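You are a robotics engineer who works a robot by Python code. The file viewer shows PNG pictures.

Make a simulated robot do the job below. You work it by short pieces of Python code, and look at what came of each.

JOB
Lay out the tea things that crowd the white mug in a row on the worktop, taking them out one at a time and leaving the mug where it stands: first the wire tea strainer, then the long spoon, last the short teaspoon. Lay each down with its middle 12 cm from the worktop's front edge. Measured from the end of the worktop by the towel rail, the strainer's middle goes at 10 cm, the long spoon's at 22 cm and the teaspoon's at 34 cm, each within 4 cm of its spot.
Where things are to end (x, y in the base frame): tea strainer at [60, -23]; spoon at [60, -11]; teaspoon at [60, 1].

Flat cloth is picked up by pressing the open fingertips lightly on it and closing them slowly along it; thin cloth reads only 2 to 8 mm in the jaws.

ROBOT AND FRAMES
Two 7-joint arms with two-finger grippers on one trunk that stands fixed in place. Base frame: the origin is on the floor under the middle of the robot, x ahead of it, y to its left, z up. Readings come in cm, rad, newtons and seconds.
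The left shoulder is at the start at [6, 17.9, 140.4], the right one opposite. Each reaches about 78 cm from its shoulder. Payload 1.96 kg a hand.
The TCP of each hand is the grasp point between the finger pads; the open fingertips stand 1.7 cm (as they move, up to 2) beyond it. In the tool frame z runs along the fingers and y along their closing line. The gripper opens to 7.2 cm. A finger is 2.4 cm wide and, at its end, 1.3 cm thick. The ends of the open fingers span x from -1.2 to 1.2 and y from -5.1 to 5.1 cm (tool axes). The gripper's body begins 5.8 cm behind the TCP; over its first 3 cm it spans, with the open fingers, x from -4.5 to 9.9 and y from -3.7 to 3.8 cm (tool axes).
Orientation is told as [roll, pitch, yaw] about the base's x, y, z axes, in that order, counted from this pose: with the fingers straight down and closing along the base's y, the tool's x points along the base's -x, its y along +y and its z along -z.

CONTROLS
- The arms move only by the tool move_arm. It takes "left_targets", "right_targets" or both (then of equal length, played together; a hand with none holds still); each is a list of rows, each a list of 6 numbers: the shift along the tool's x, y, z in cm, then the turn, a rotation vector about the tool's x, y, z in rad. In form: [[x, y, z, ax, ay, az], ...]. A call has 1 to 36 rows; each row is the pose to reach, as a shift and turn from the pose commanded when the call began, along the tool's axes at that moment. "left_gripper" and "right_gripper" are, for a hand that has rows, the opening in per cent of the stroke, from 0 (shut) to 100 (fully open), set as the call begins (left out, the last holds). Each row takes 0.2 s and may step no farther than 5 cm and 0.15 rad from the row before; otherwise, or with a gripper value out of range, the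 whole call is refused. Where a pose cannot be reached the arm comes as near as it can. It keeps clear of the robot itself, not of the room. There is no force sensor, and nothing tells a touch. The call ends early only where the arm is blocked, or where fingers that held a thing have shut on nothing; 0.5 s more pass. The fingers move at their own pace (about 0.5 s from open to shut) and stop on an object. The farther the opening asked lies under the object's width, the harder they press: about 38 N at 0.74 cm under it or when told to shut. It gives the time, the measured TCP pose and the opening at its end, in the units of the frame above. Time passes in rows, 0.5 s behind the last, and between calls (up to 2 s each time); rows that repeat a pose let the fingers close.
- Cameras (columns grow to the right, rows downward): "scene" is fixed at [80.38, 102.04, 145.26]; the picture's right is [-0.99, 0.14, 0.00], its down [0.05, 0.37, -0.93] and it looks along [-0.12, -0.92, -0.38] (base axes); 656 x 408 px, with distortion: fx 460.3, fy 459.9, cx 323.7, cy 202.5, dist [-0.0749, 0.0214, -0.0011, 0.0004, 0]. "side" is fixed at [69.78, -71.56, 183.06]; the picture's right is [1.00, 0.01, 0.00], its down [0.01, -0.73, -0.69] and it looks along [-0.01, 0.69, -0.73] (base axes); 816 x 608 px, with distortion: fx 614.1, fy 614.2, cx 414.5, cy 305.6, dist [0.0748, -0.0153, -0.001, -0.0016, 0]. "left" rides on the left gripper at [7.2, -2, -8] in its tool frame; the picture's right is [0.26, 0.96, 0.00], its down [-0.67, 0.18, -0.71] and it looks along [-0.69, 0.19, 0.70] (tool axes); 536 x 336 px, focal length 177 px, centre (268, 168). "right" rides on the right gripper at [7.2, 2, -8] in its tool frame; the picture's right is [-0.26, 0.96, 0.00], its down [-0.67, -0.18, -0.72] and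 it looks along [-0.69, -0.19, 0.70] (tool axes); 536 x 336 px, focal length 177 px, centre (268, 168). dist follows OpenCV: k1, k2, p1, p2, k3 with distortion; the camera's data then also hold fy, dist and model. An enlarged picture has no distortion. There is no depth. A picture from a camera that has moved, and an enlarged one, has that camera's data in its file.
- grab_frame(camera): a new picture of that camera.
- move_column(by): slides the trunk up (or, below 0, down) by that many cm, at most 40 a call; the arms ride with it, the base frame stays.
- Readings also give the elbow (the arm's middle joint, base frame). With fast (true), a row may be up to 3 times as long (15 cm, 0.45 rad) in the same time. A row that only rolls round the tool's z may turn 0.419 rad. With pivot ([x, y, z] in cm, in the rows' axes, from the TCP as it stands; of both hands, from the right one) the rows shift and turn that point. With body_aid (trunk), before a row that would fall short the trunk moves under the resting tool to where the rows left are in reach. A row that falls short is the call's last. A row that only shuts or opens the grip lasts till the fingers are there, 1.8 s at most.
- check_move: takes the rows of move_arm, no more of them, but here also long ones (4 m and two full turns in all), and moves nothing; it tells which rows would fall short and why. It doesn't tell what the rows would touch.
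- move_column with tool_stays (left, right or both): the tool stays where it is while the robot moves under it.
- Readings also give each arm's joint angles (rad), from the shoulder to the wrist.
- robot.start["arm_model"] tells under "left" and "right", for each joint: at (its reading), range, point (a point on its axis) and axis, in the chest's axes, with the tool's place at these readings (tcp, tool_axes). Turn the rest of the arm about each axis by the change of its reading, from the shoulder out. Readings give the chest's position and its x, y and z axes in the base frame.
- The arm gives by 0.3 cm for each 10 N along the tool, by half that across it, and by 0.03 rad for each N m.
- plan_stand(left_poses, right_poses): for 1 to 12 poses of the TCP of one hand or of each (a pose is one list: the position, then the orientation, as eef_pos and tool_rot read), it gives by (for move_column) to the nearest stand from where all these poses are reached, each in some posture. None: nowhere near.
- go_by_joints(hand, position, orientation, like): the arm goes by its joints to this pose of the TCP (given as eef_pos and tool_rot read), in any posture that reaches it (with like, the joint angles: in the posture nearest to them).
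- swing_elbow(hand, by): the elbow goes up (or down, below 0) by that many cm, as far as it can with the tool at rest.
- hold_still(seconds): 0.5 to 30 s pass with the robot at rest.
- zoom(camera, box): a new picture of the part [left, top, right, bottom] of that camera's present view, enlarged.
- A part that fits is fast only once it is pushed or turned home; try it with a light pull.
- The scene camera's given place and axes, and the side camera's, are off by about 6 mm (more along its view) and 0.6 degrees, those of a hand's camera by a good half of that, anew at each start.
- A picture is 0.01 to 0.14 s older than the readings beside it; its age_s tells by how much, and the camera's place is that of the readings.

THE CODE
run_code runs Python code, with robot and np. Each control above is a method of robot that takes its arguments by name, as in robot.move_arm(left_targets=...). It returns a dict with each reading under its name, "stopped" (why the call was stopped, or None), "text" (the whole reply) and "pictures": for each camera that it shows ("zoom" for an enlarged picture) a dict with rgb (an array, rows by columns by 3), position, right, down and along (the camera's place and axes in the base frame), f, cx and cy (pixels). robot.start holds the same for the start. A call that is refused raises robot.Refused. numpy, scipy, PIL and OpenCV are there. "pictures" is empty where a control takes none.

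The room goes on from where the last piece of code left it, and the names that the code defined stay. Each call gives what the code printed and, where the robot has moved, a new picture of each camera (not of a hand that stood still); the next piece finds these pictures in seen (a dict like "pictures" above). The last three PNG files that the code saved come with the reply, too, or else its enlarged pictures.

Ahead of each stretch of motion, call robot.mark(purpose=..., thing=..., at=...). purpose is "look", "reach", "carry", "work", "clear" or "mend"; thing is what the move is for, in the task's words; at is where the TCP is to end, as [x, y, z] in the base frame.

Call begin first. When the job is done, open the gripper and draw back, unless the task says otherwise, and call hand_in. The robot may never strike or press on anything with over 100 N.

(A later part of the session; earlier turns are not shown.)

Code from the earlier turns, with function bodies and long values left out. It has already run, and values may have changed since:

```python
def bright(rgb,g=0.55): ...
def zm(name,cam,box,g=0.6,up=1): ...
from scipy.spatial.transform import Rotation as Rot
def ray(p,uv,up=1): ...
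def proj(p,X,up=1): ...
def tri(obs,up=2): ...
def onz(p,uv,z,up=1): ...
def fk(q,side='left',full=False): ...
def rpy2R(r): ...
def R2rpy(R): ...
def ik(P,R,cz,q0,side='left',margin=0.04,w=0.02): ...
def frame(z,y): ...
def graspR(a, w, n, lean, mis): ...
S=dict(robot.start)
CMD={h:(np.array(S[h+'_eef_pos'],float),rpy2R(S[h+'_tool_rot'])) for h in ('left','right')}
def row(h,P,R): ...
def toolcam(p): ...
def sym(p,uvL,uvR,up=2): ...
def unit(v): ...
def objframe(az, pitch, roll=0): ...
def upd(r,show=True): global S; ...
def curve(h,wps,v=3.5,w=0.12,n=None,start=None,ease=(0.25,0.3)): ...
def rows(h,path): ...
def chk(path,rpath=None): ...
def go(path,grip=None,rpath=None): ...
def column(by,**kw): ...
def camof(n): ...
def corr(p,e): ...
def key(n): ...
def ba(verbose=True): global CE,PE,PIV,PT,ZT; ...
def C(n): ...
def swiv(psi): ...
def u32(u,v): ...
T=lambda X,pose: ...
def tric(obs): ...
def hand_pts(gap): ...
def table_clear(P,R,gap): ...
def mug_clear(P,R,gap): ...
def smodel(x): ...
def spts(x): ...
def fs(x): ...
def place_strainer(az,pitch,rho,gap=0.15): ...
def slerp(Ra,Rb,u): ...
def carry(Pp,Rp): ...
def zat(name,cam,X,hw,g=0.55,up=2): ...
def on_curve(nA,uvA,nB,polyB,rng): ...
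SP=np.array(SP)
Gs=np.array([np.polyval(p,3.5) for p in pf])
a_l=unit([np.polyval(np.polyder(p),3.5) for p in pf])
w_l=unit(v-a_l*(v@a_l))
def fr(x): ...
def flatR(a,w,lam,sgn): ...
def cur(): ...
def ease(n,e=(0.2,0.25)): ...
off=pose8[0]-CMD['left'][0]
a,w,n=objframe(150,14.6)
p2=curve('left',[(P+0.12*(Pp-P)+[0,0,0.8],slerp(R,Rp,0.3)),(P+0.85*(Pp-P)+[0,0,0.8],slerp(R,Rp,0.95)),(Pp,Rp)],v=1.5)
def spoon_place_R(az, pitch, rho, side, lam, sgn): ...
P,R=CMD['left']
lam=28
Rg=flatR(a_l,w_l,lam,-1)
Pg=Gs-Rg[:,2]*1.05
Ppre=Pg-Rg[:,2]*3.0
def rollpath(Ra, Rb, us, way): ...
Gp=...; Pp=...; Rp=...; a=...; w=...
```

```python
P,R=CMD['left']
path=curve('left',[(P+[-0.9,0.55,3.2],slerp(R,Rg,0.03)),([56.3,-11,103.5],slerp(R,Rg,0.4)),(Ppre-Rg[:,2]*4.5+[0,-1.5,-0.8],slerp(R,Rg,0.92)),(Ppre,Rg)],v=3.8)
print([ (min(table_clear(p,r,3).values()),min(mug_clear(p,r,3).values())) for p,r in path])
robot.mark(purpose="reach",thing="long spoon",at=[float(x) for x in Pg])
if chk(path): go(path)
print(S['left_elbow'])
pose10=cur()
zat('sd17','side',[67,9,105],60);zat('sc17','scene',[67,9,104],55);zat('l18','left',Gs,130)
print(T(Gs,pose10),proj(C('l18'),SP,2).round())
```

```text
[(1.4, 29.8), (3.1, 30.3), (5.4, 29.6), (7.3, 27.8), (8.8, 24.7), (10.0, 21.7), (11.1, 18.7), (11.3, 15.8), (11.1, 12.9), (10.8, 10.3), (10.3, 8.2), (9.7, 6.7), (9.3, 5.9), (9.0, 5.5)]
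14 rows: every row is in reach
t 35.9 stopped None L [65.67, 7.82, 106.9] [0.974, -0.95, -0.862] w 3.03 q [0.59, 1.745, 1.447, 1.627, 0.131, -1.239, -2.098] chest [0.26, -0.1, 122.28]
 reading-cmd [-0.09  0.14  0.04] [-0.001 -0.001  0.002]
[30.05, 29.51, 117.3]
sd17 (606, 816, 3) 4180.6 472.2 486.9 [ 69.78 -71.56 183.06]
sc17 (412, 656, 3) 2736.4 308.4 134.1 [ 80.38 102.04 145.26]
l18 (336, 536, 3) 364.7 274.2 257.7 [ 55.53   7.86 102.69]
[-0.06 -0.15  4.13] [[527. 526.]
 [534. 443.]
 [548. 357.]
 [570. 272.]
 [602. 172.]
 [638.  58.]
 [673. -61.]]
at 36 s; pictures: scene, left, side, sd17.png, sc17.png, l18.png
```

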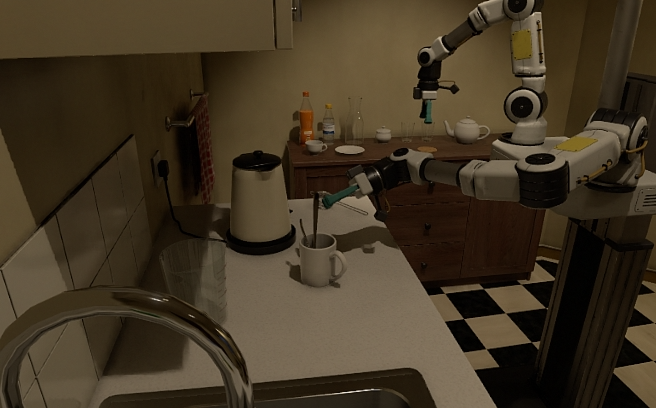

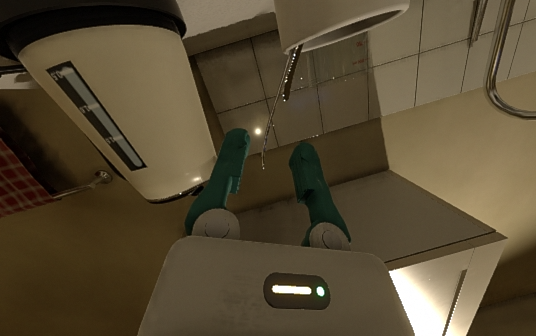

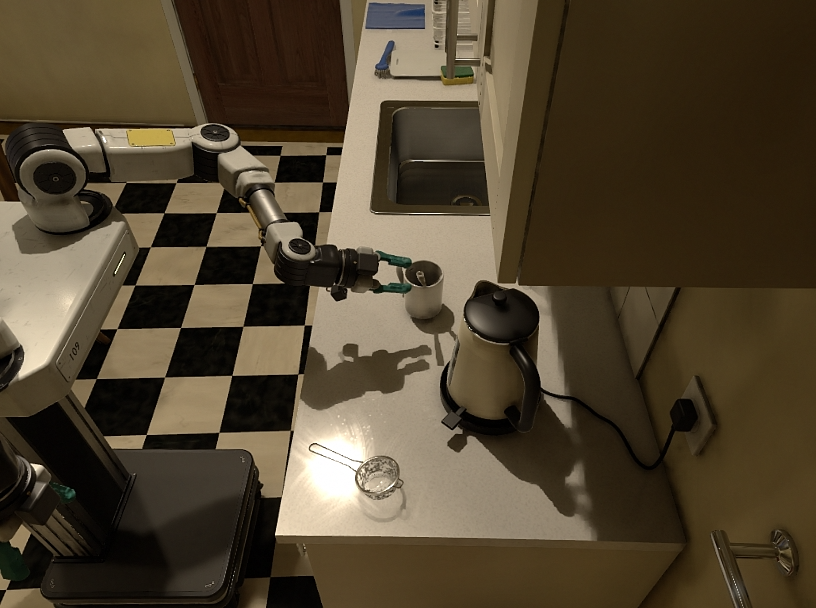

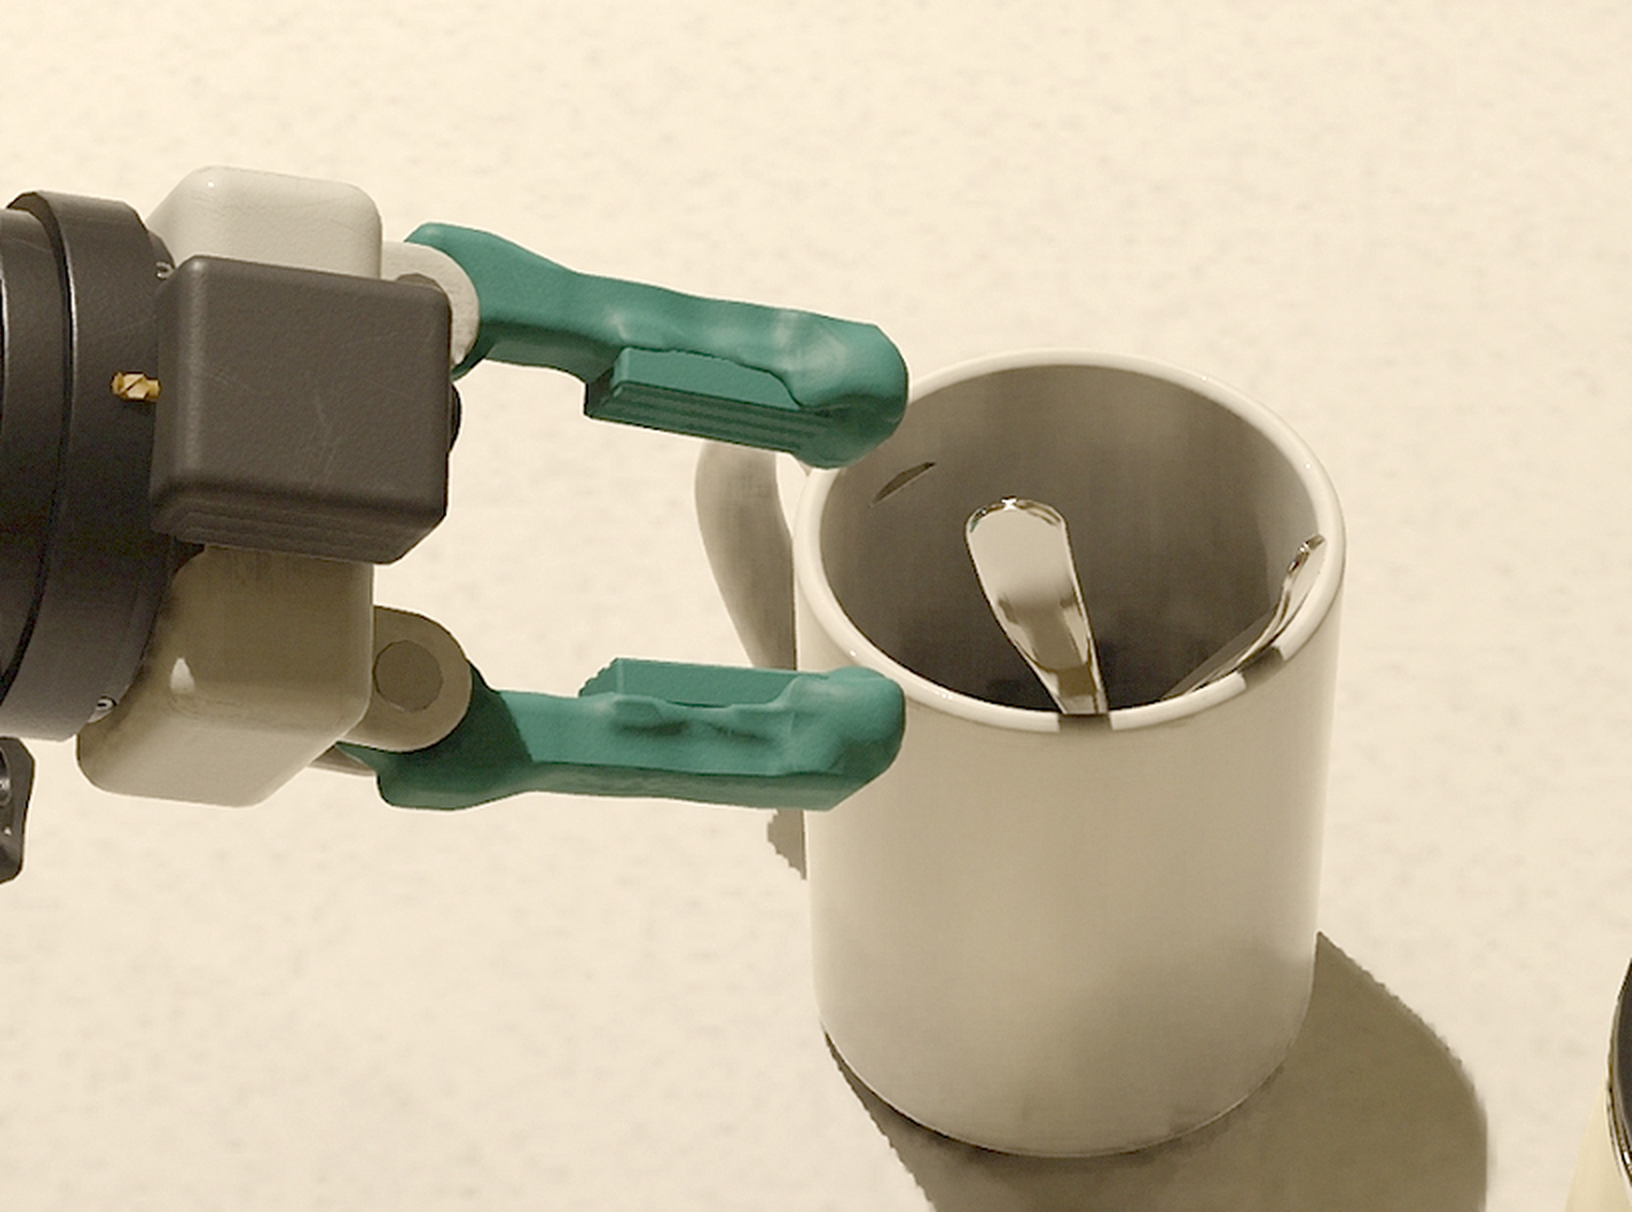

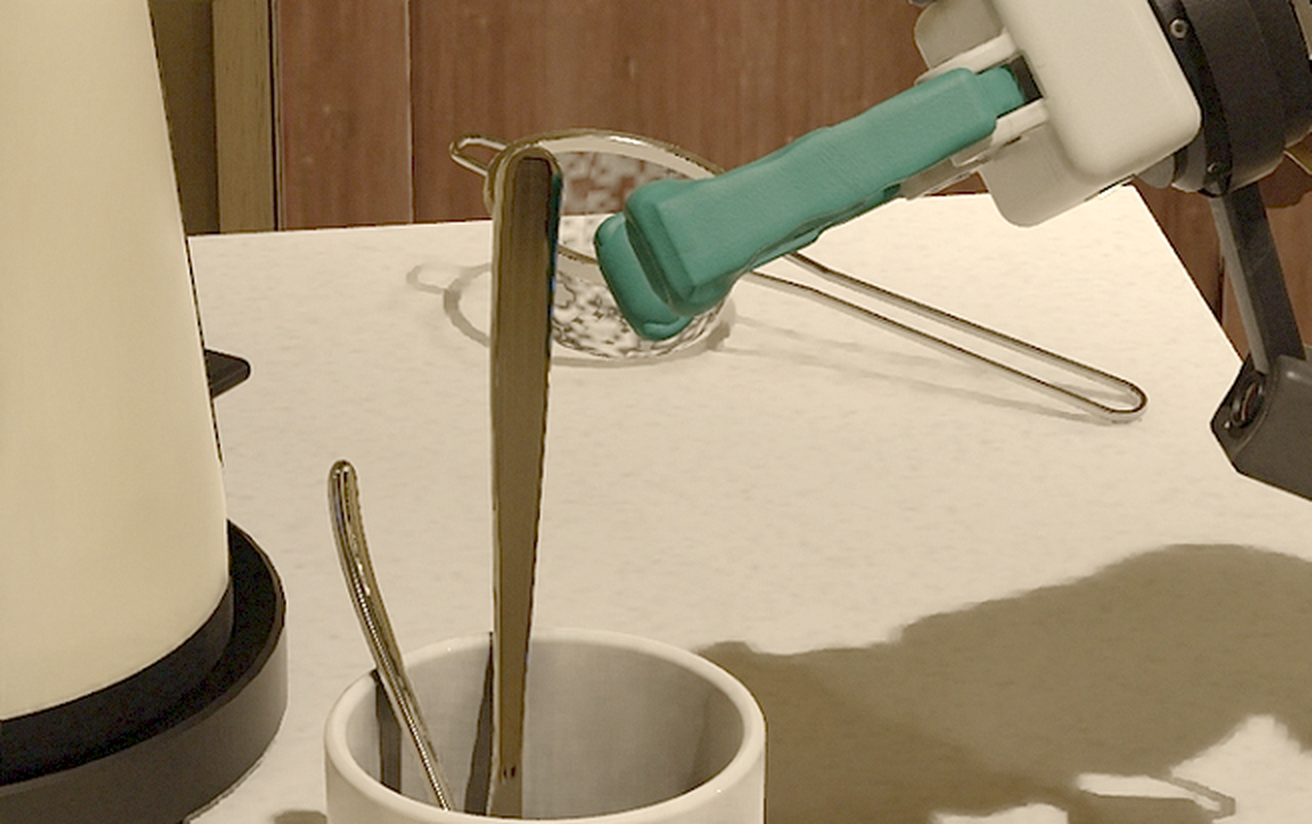

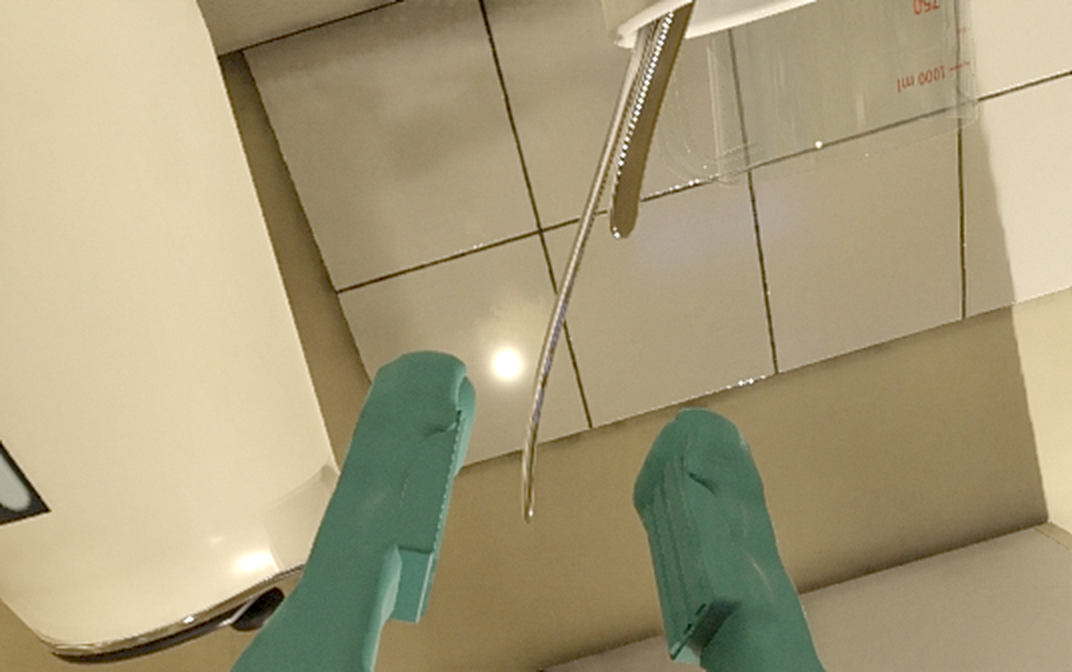

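```python
P,R=CMD['left'];Pg=P+R@[0,-0.05,3.05]
path=curve('left',[(Pg,R)],v=1.1)
robot.mark(purpose="reach",thing="long spoon",at=[float(x) for x in Pg])
go(path);go([path[-1]],0)
pose11=cur()
zat('sd18','side',[67,9,105],60);zat('sc18','scene',[67,9,104],55);zat('l19','left',Gs,130)
print(T(Gs,pose11),proj(C('l19'),SP,2).round())
```

```text
t 37.2 stopped None L [68.51, 8.26, 105.97] [0.974, -0.95, -0.862] w 3.03 q [0.529, 1.745, 1.438, 1.471, 0.136, -1.143, -2.091] chest [0.26, -0.11, 122.28]
 reading-cmd [-0.08  0.04  0.13] [-0.001 -0.001  0.002]
t 38.0 stopped None L [68.53, 8.27, 105.98] [0.974, -0.948, -0.865] w 0.25 q [0.527, 1.745, 1.438, 1.47, 0.138, -1.143, -2.093] chest [0.26, -0.08, 122.29]
 reading-cmd [-0.06  0.05  0.14] [ 0.     0.    -0.001]
sd18 (606, 816, 3) 4180.6 472.2 486.9 [ 69.78 -71.56 183.06]
sc18 (412, 656, 3) 2736.4 308.4 134.1 [ 80.38 102.04 145.26]
l19 (336, 536, 3) 364.7 272.1 204.1 [ 58.42   8.36 101.67]
[ 0.07 -0.06  1.09] [[ 525.  540.]
 [ 533.  448.]
 [ 550.  352.]
 [ 576.  255.]
 [ 615.  140.]
 [ 659.    6.]
 [ 702. -135.]]
at 38 s; pictures: scene, left, side, sd18.png, sc18.png, l19.png
```

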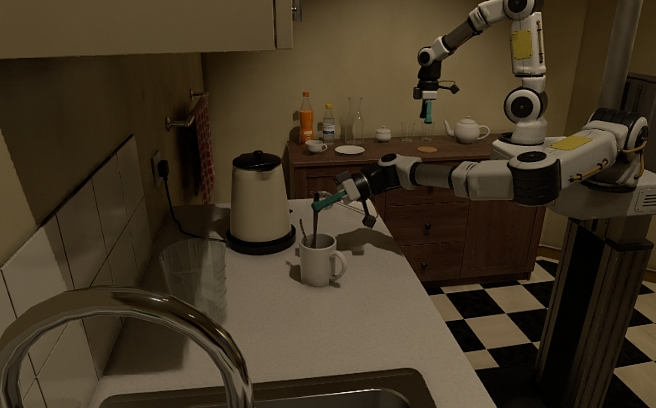

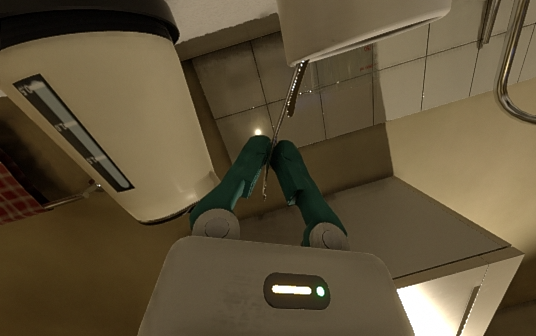

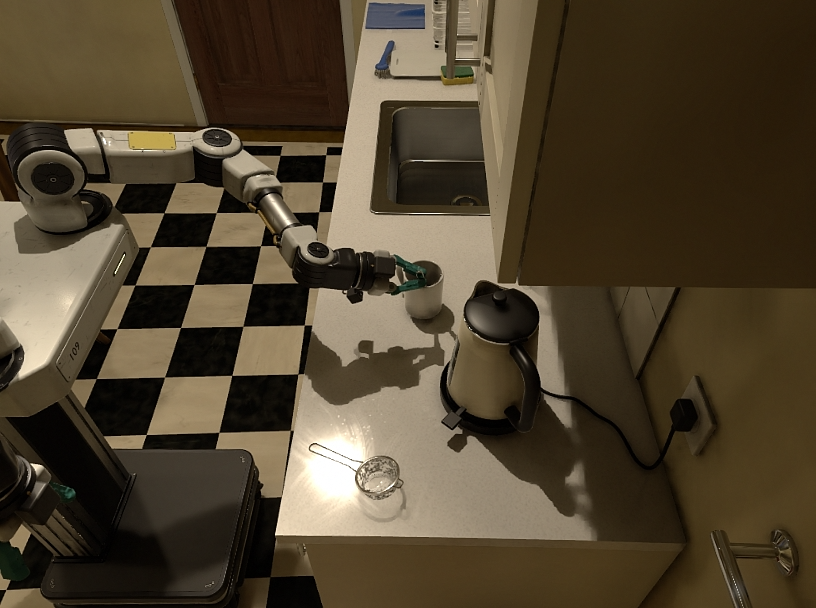

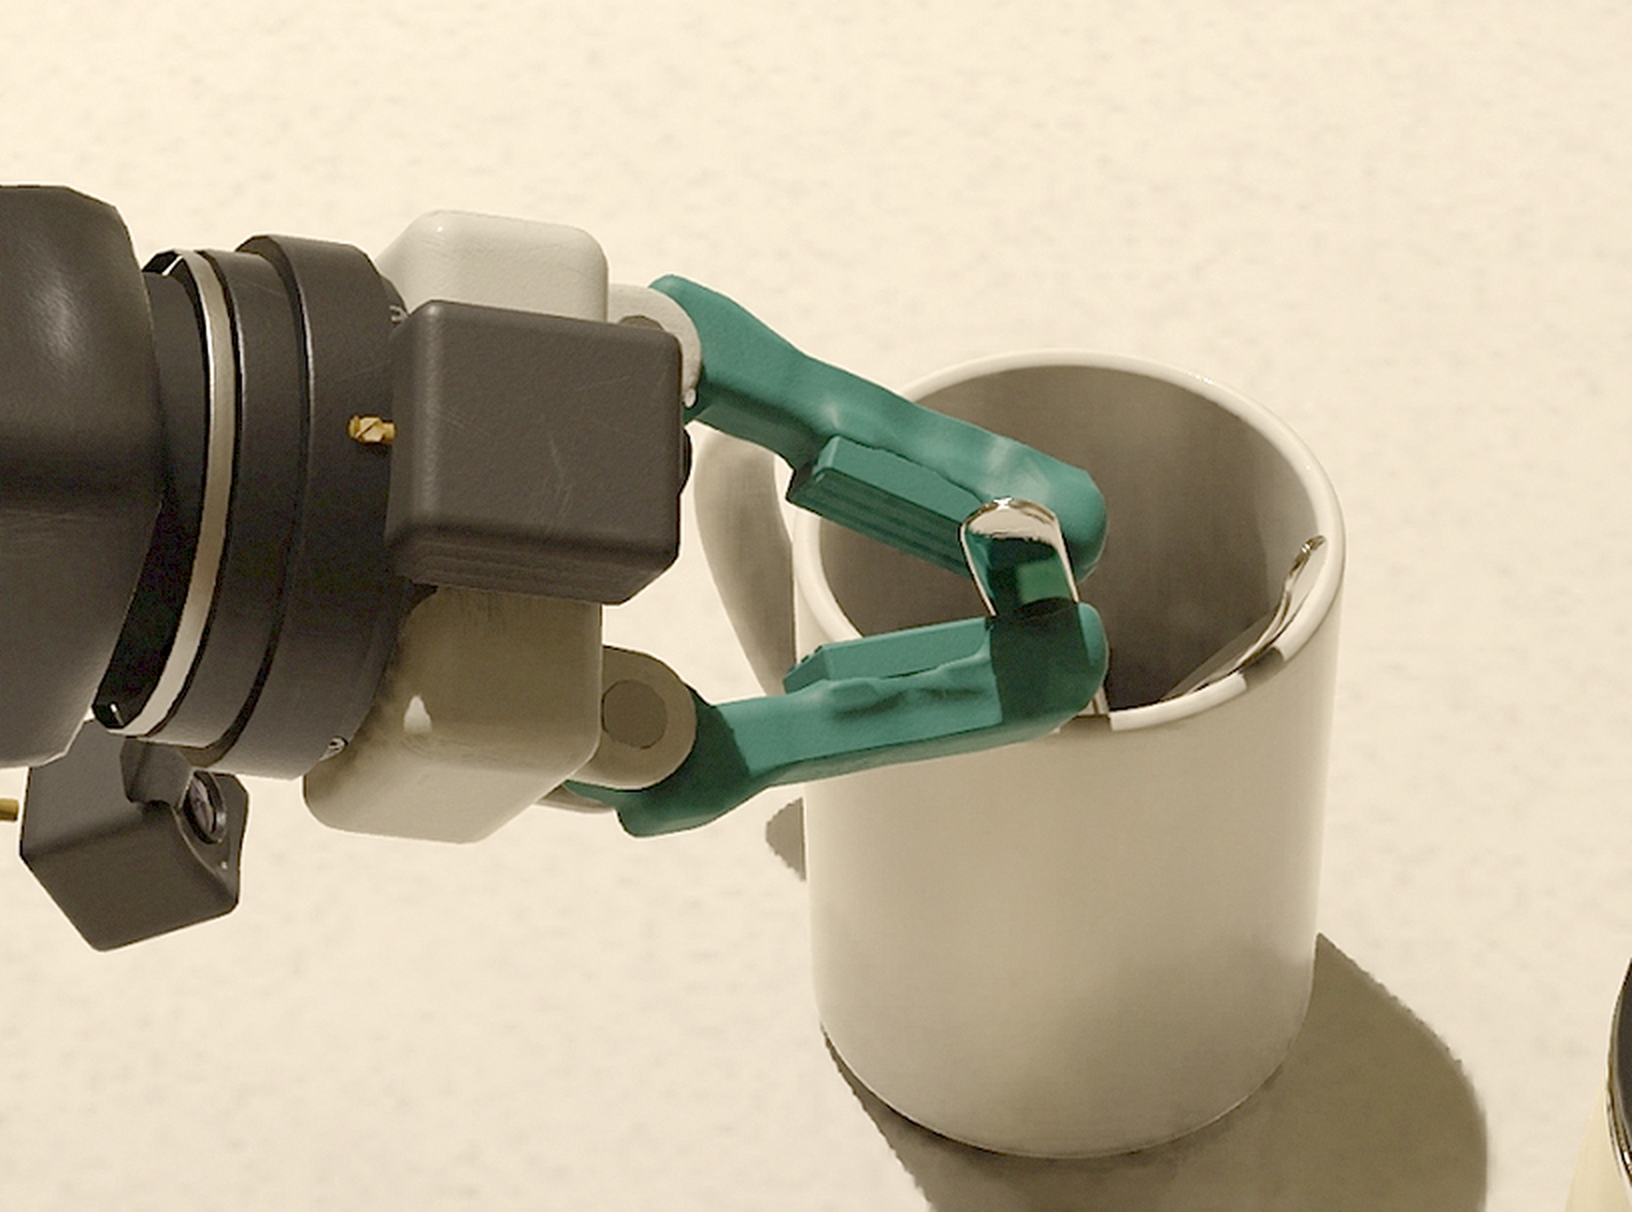

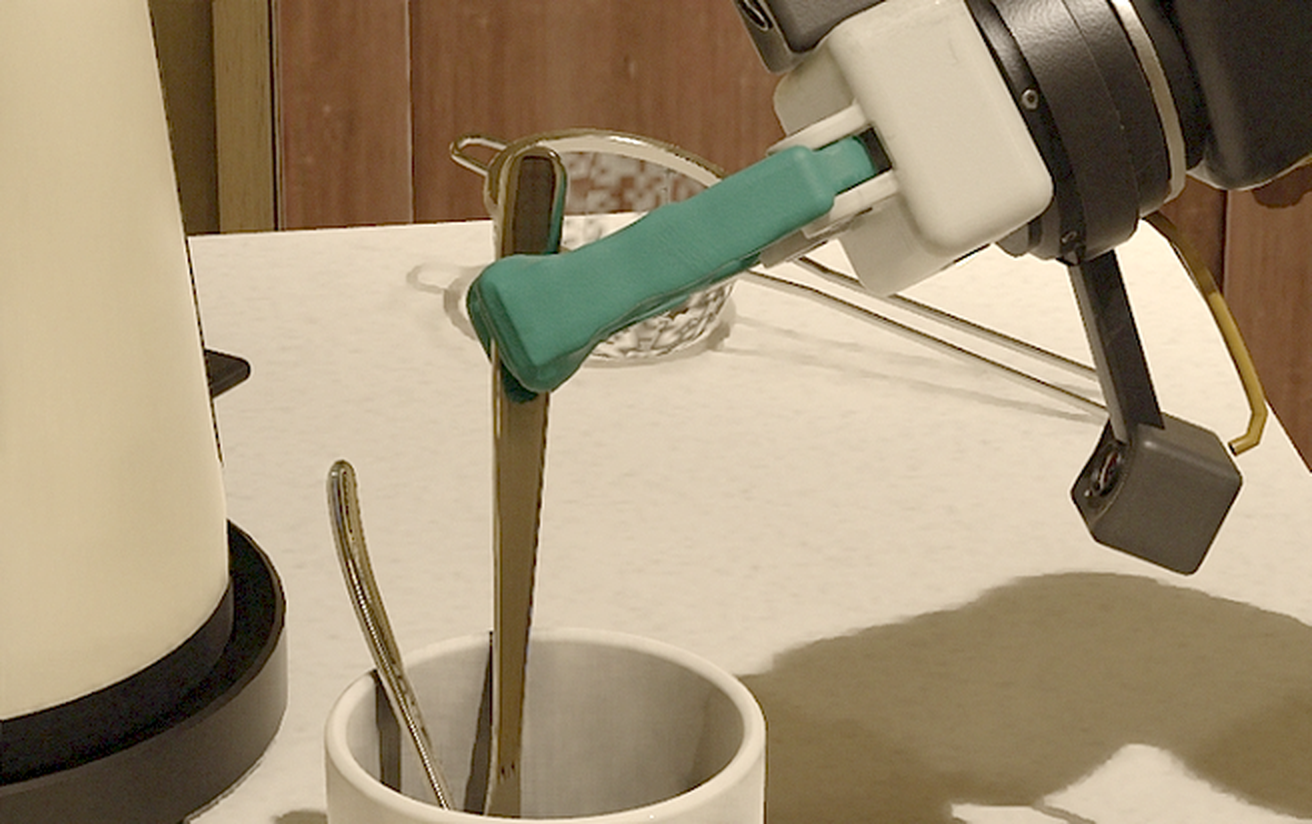

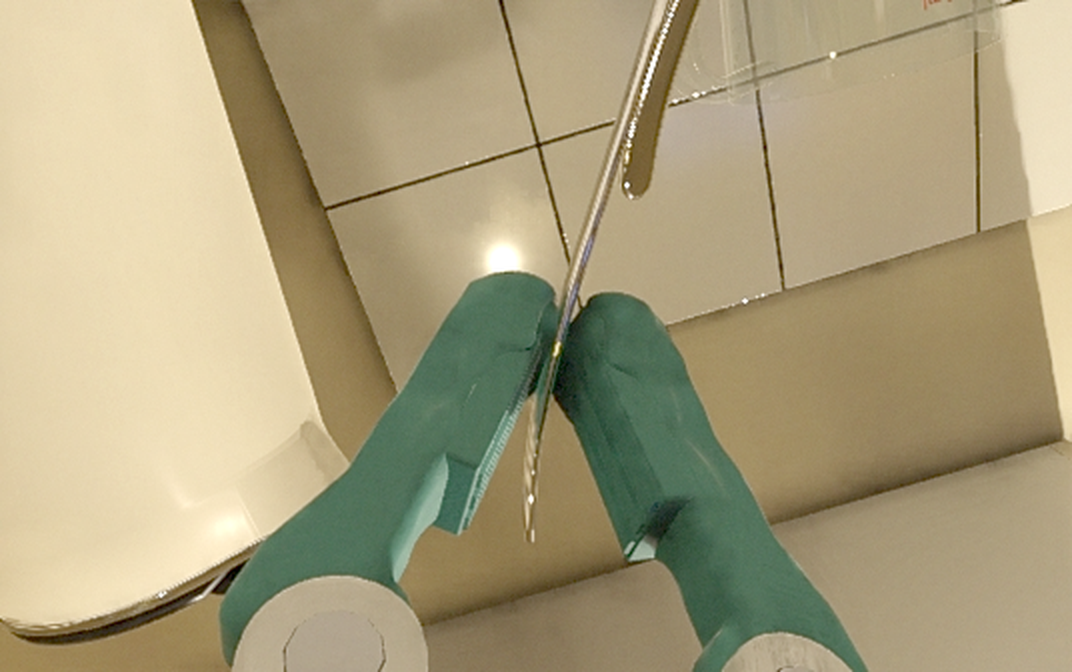

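```python
P,R=CMD['left'];Rg=R.copy();B0=Gs+a_l*16.2;bt=R.T@(B0-P);print(B0)
def by_bowl(B,deg):
    Ru=Rot.from_rotvec([-np.radians(deg),0,0]).as_matrix()@Rg;return np.array(B)-Ru@bt,Ru
w1_=by_bowl([70.4,15.0,95.6],6);w2_=by_bowl([69.5,14.5,103.5],20);print(w1_[0],w2_[0])
path=curve('left',[w1_],v=1.1)
robot.mark(purpose="carry",thing="long spoon",at=[54.0,-7.5,93.5])
if chk(path+[w2_]): go(path)
zat('sd19','side',[69,11,104],60);zat('sc19','scene',[69,11,104],60);
```

```text
[71.14197778 16.23539437 91.41759603]
[ 67.84619362   8.53442267 110.77655302] [ 66.94619362  11.89801843 119.78990925]
7 rows: every row is in reach
t 39.7 stopped stopped in row 6 (left hand): the held thing left the tool; the commanded pose is now the measured one L [67.79, 8.49, 110.96] [0.839, -1.026, -0.752] w 0.01 q [0.595, 1.709, 1.548, 1.58, 0.237, -1.171, -2.126] chest [0.26, -0.1, 122.27]
 reading-cmd [-0.06 -0.04  0.18] [-0.003  0.    -0.   ]
t: 39.7
left_eef_pos: [67.79, 8.49, 110.96]
left_tool_rot: [0.839, -1.026, -0.752]
left_gripper_width: 0.01
left_joint angles: [0.595, 1.709, 1.548, 1.58, 0.237, -1.171, -2.126]
left_elbow: [30.14, 30.16, 118.52]
right_eef_pos: [26.66, -41.99, 114.66]
right_tool_rot: [0.002, -0.001, -0.152]
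right_gripper_width: 7.17
right_joint angles: [0.728, 0.038, -0.141, 2.168, 0.009, 0.935, -0.721]
right_elbow: [8.94, -21.23, 149.33]
left joints allow a turn about the tool's z of: [5.061, -1.222]
trunk travel left (down, up): [-76.9, 22.1]
chest position: [0.26, -0.1, 122.27]
chest axes: [[1.0, 0.0, -0.0017], [0.0, 1.0, 0.0005], [0.0017, -0.0005, 1.0]]
stopped in row 6 (left hand): the held thing left the tool; the commanded pose is now the measured one
sd19 (606, 816, 3) 4139.8 397.8 508.5 [ 69.78 -71.56 183.06]
sc19 (412, 656, 3) 2510.7 353.8 118.1 [ 80.38 102.04 145.26]
at 40 s; pictures: scene, left, side, sd19.png, sc19.png
```

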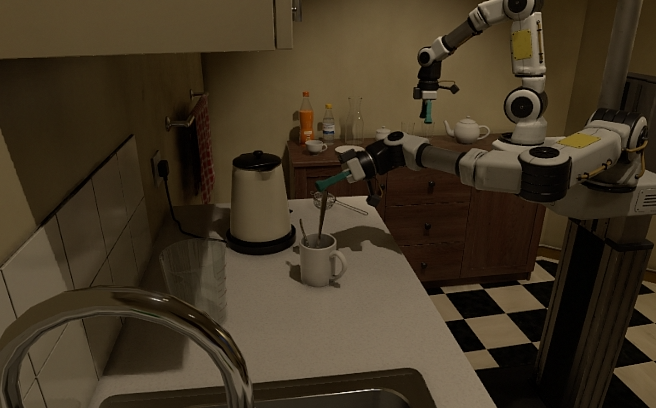

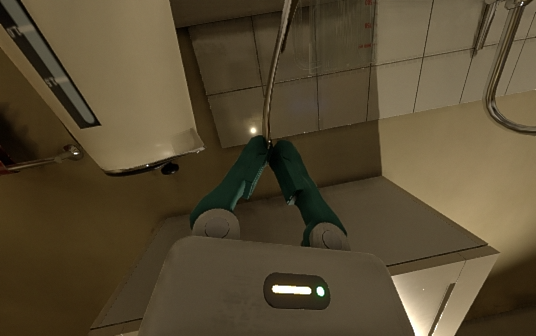

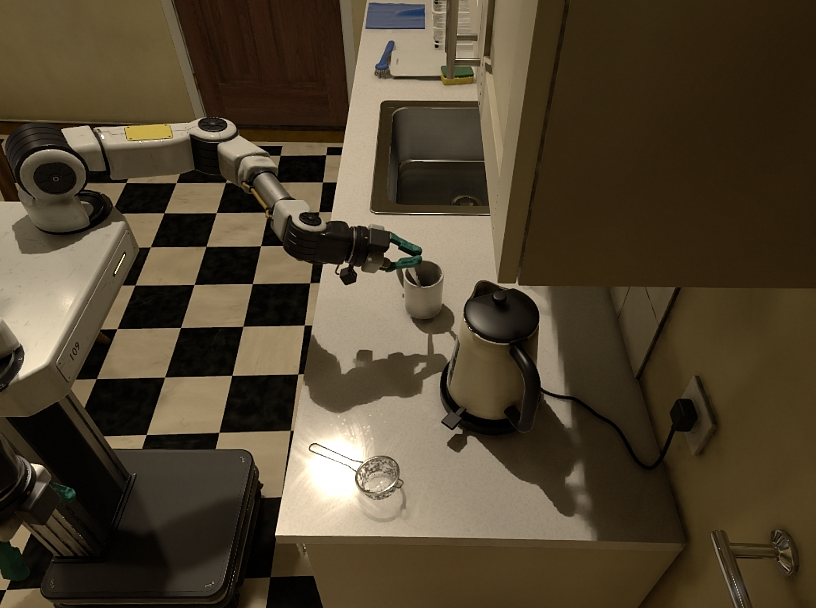

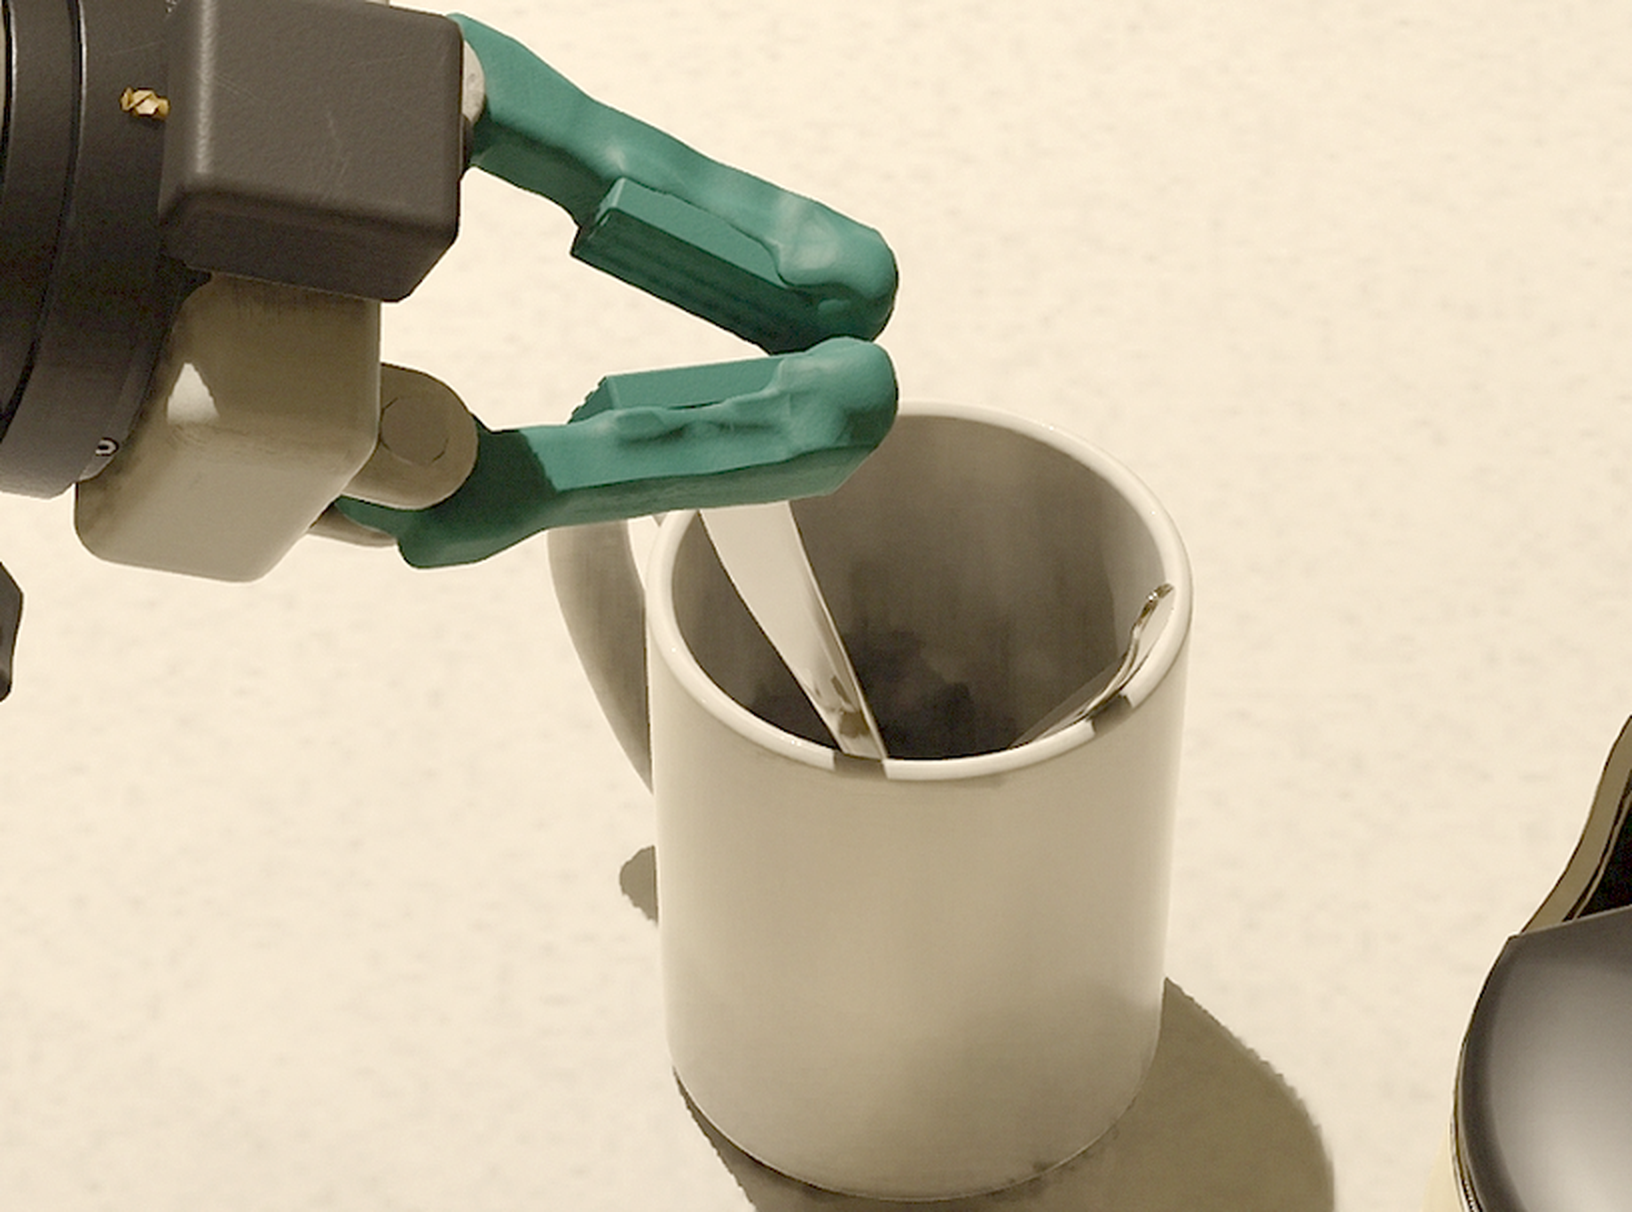

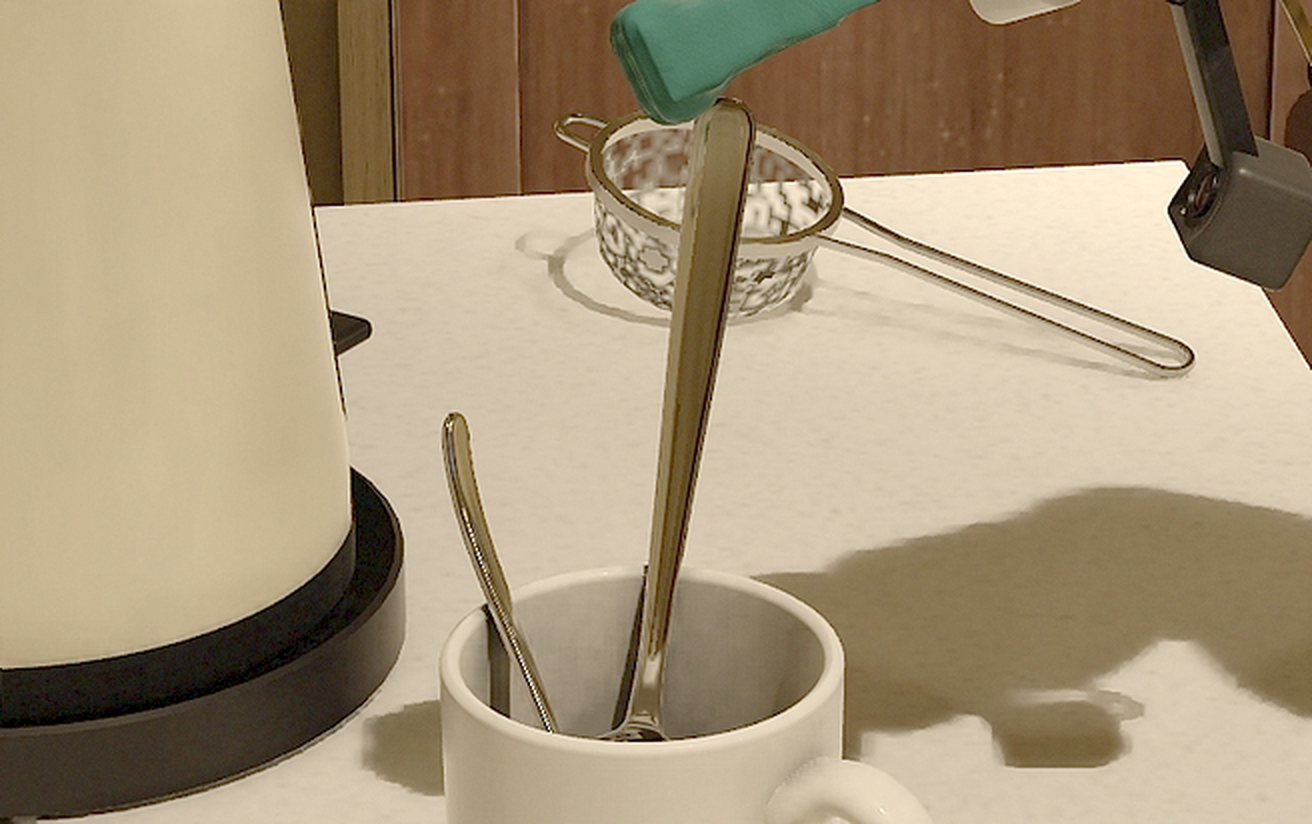

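```python
pose12=cur()
zm('l20','left',[150,0,410,163],g=0.5,up=2)
zm('l21','left',[228,112,318,168],g=0.4,up=2)
zat('sc20','scene',[68.5,9,106.5],55);
```

```text
l20 (336, 536, 3) 364.7 243.3 346.3 [ 57.71   8.05 106.73]
l21 (336, 536, 3) 1053.7 238.2 334.8 [ 57.71   8.05 106.73]
sc20 (412, 656, 3) 2739.8 350.0 193.7 [ 80.38 102.04 145.26]
at 40 s; pictures: l20.png, l21.png, sc20.png
```

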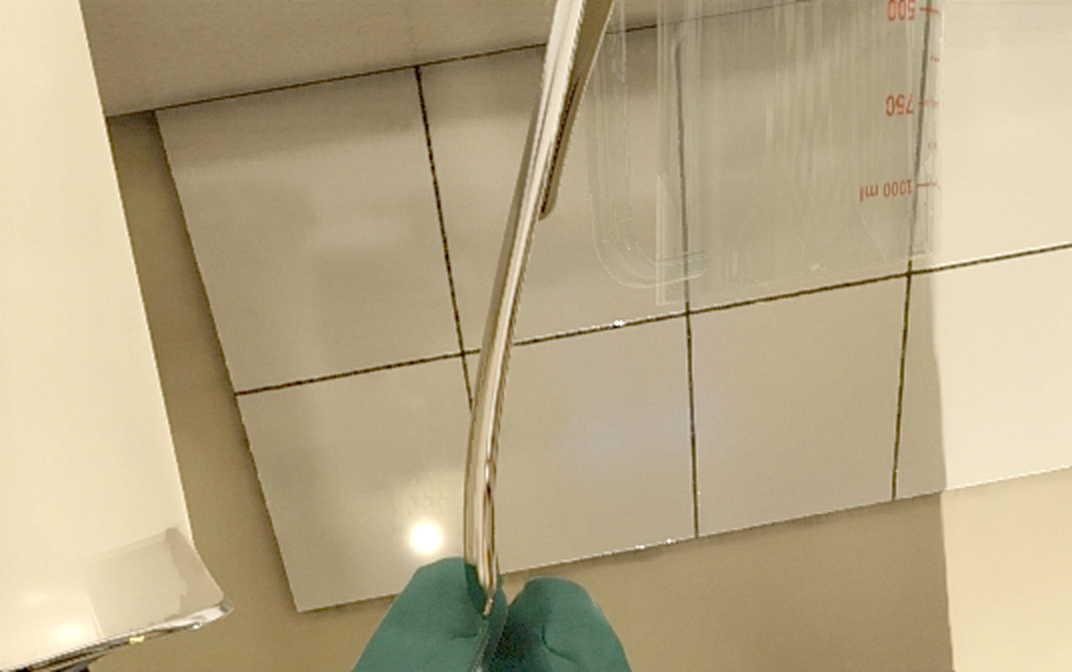

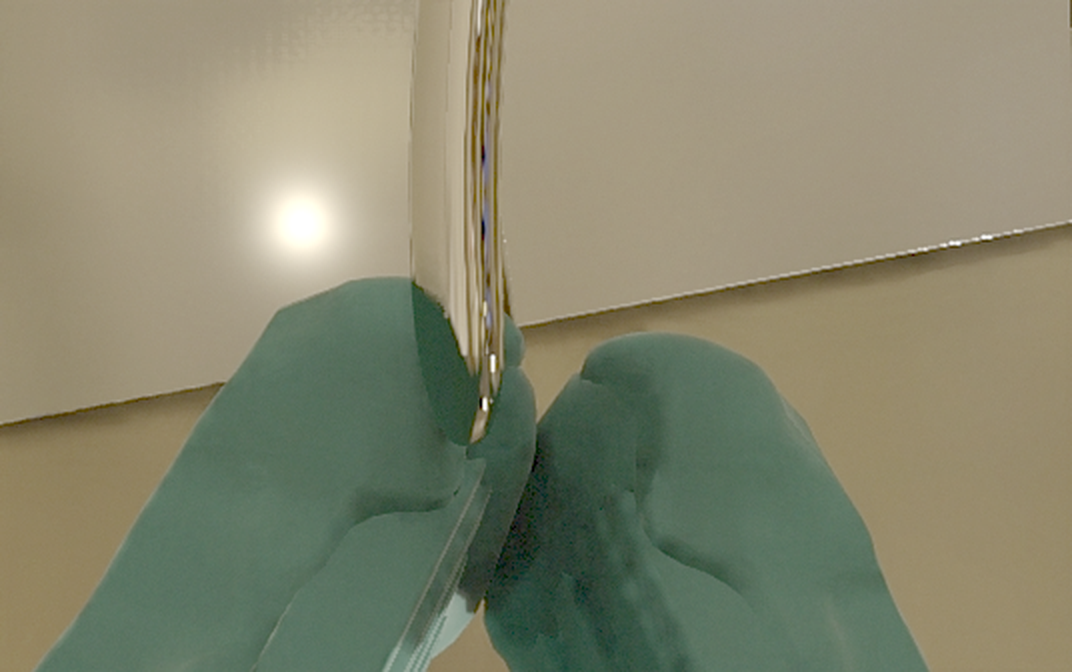

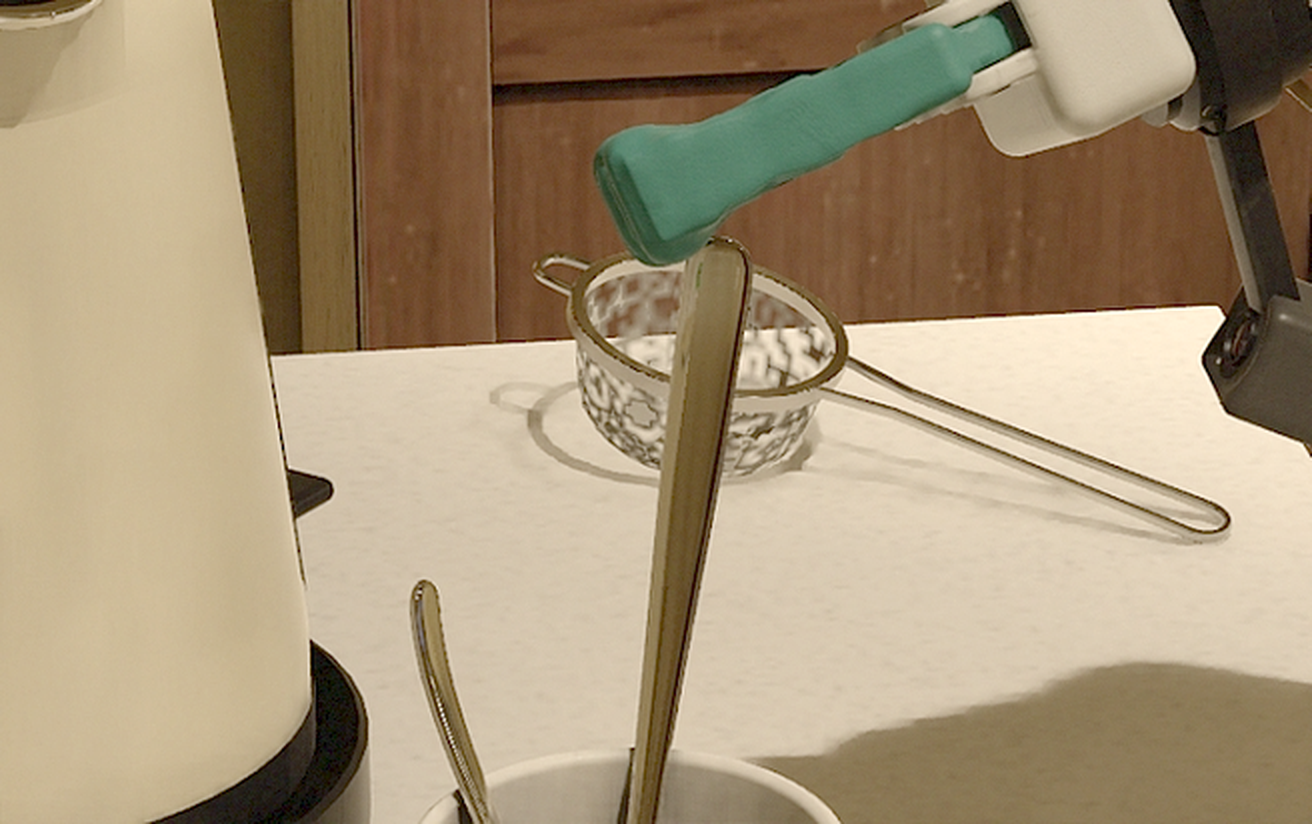

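```python
def edge3d(nA,LA,nB,LB,rng): return np.array([on_curve(nA,uv,nB,LB,rng)[0] for uv in LA])
En=edge3d('l20',[(490,560),(489,500),(494,430),(506,340),(526,230),(550,120),(577,0)],'sc20',[(752,230),(750,265),(744,340),(722,460),(703,580),(685,680),(670,750)],(6,20))
Ef=edge3d('l20',[(471,545),(469,500),(475,410),(487,330),(508,230),(534,110),(557,0)],'sc20',[(692,230),(688,262),(675,350),(660,480),(648,600),(640,690),(634,750)],(6,20))
tipL,e=tric({'l20':(486,612),'sc20':(722,237)});print('tip',tipL,e)
def handle_frame(En,Ef,tip,s):
    ax=unit((En[-1]+Ef[-1])/2-tip);out=[]
    for E in (En,Ef):
        t=(E-tip)@ax;pf=[np.polyfit(t,E[:,i],2) for i in range(3)]
        out.append((np.array([np.polyval(p,s) for p in pf]),unit([np.polyval(np.polyder(p),s) for p in pf])))
    G=(out[0][0]+out[1][0])/2;a=unit(out[0][1]+out[1][1]);d=out[1][0]-out[0][0]
    return G,a,unit(d-a*(d@a)),np.linalg.norm(d)
for s_ in (1.5,2.5,3.5,4.5): print(s_,[np.round(x,2) for x in handle_frame(En,Ef,tipL,s_)])
print(proj(C('sd19'),En,2).round().tolist(),proj(C('sd19'),Ef,2).round().tolist())
print(T(tipL,pose12))
```

```text
tip [ 67.3069852    8.44595635 109.59516546] [0.05, 0.05]
1.5 [array([ 67.5 ,   8.63, 108.09]), array([ 0.17,  0.24, -0.96]), array([ 0.98, -0.16,  0.14]), np.float64(1.2)]
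2.5 [array([ 67.68,   8.88, 107.14]), array([ 0.18,  0.28, -0.94]), array([ 0.98, -0.16,  0.14]), np.float64(1.19)]
3.5 [array([ 67.86,   9.18, 106.2 ]), array([ 0.18,  0.31, -0.93]), array([ 0.98, -0.16,  0.14]), np.float64(1.16)]
4.5 [array([ 68.05,   9.51, 105.27]), array([ 0.19,  0.35, -0.92]), array([ 0.98, -0.17,  0.13]), np.float64(1.11)]
[[687.0, 466.0], [693.0, 502.0], [707.0, 537.0], [726.0, 573.0], [748.0, 612.0], [768.0, 645.0], [791.0, 679.0]] [[775.0, 474.0], [784.0, 504.0], [799.0, 553.0], [813.0, 588.0], [829.0, 624.0], [845.0, 664.0], [858.0, 697.0]]
[ 1.33 -0.56  0.02]
at 40 s; pictures: none, as the robot has not moved
```

```python
o,d=ray(C('sd19'),(835,338),2);o=pose12[1].T@(o-pose12[0]);d=pose12[1].T@d;print('apex',o+d*(-0.9-o[0])/d[0])
o,d=ray(C('sd19'),(899,390),2);o=pose12[1].T@(o-pose12[0]);d=pose12[1].T@d;print('end',o+d*(-0.9-o[0])/d[0])
Gs,a_l,w_l,_=handle_frame(En,Ef,tipL,3.2);lam=50
Rg=flatR(a_l,w_l,lam,-1);Pg=Gs-Rg[:,2]*1.4
P,R=CMD['left']
path=[(P+(Pg-P)*u,slerp(R,Rg,u)) for u in (0,0.03,0.15,0.38,0.62,0.82,0.95,1)]
for p,r in path: print(T(tipL,(p,r)),T(Gs,(p,r)))
print(mug_clear(Pg,Rg,2.6))
robot.mark(purpose="mend",thing="long spoon",at=[float(x) for x in Pg])
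if chk(path): go(path,36)
pose13=cur()
zat('sd20','side',[67,9,106],50);zat('sc21','scene',[67,9,106],55);zat('l22','left',Gs,110);
print(T(Gs,pose13))
```

```text
apex [-0.9        -0.166365    0.70505905]
end [-0.9        -0.74626335  1.60333065]
[ 1.33 -0.56  0.02] [ 4.04 -1.18  1.66]
[ 1.23 -0.53  0.02] [ 3.91 -1.14  1.69]
[ 0.79 -0.41  0.01] [ 3.42 -1.    1.78]
[-0.03 -0.19 -0.1 ] [ 2.46 -0.72  1.86]
[-0.86  0.03 -0.35] [ 1.49 -0.43  1.8 ]
[-1.53  0.21 -0.67] [ 0.69 -0.2   1.63]
[-1.94  0.32 -0.92] [ 0.19 -0.05  1.47]
[-2.09  0.36 -1.02] [ 0.  -0.   1.4]
{'palm': 10.9, 'box': 13.0, 'flange': 13.1, 'wrist': 17.4, 'cam': 11.9, 'f-': 5.3, 'f+': 5.0}
8 rows: every row is in reach
t 42.1 stopped None L [66.76, 8.91, 107.29] [0.472, -0.781, -0.464] w 2.57 q [0.572, 1.7, 1.606, 1.492, 0.62, -1.215, -2.342] chest [0.27, -0.17, 122.21]
 reading-cmd [ 0.03  0.   -0.07] [-0.001  0.005 -0.   ]
sd20 (606, 816, 3) 5013.5 485.0 552.1 [ 69.78 -71.56 183.06]
sc21 (412, 656, 3) 2740.6 308.3 184.6 [ 80.38 102.04 145.26]
l22 (336, 536, 3) 430.8 275.3 219.1 [ 55.69   8.52 106.6 ]
[-0.04  0.02  1.33]
at 42 s; pictures: scene, left, side, sd20.png, sc21.png, l22.png
```

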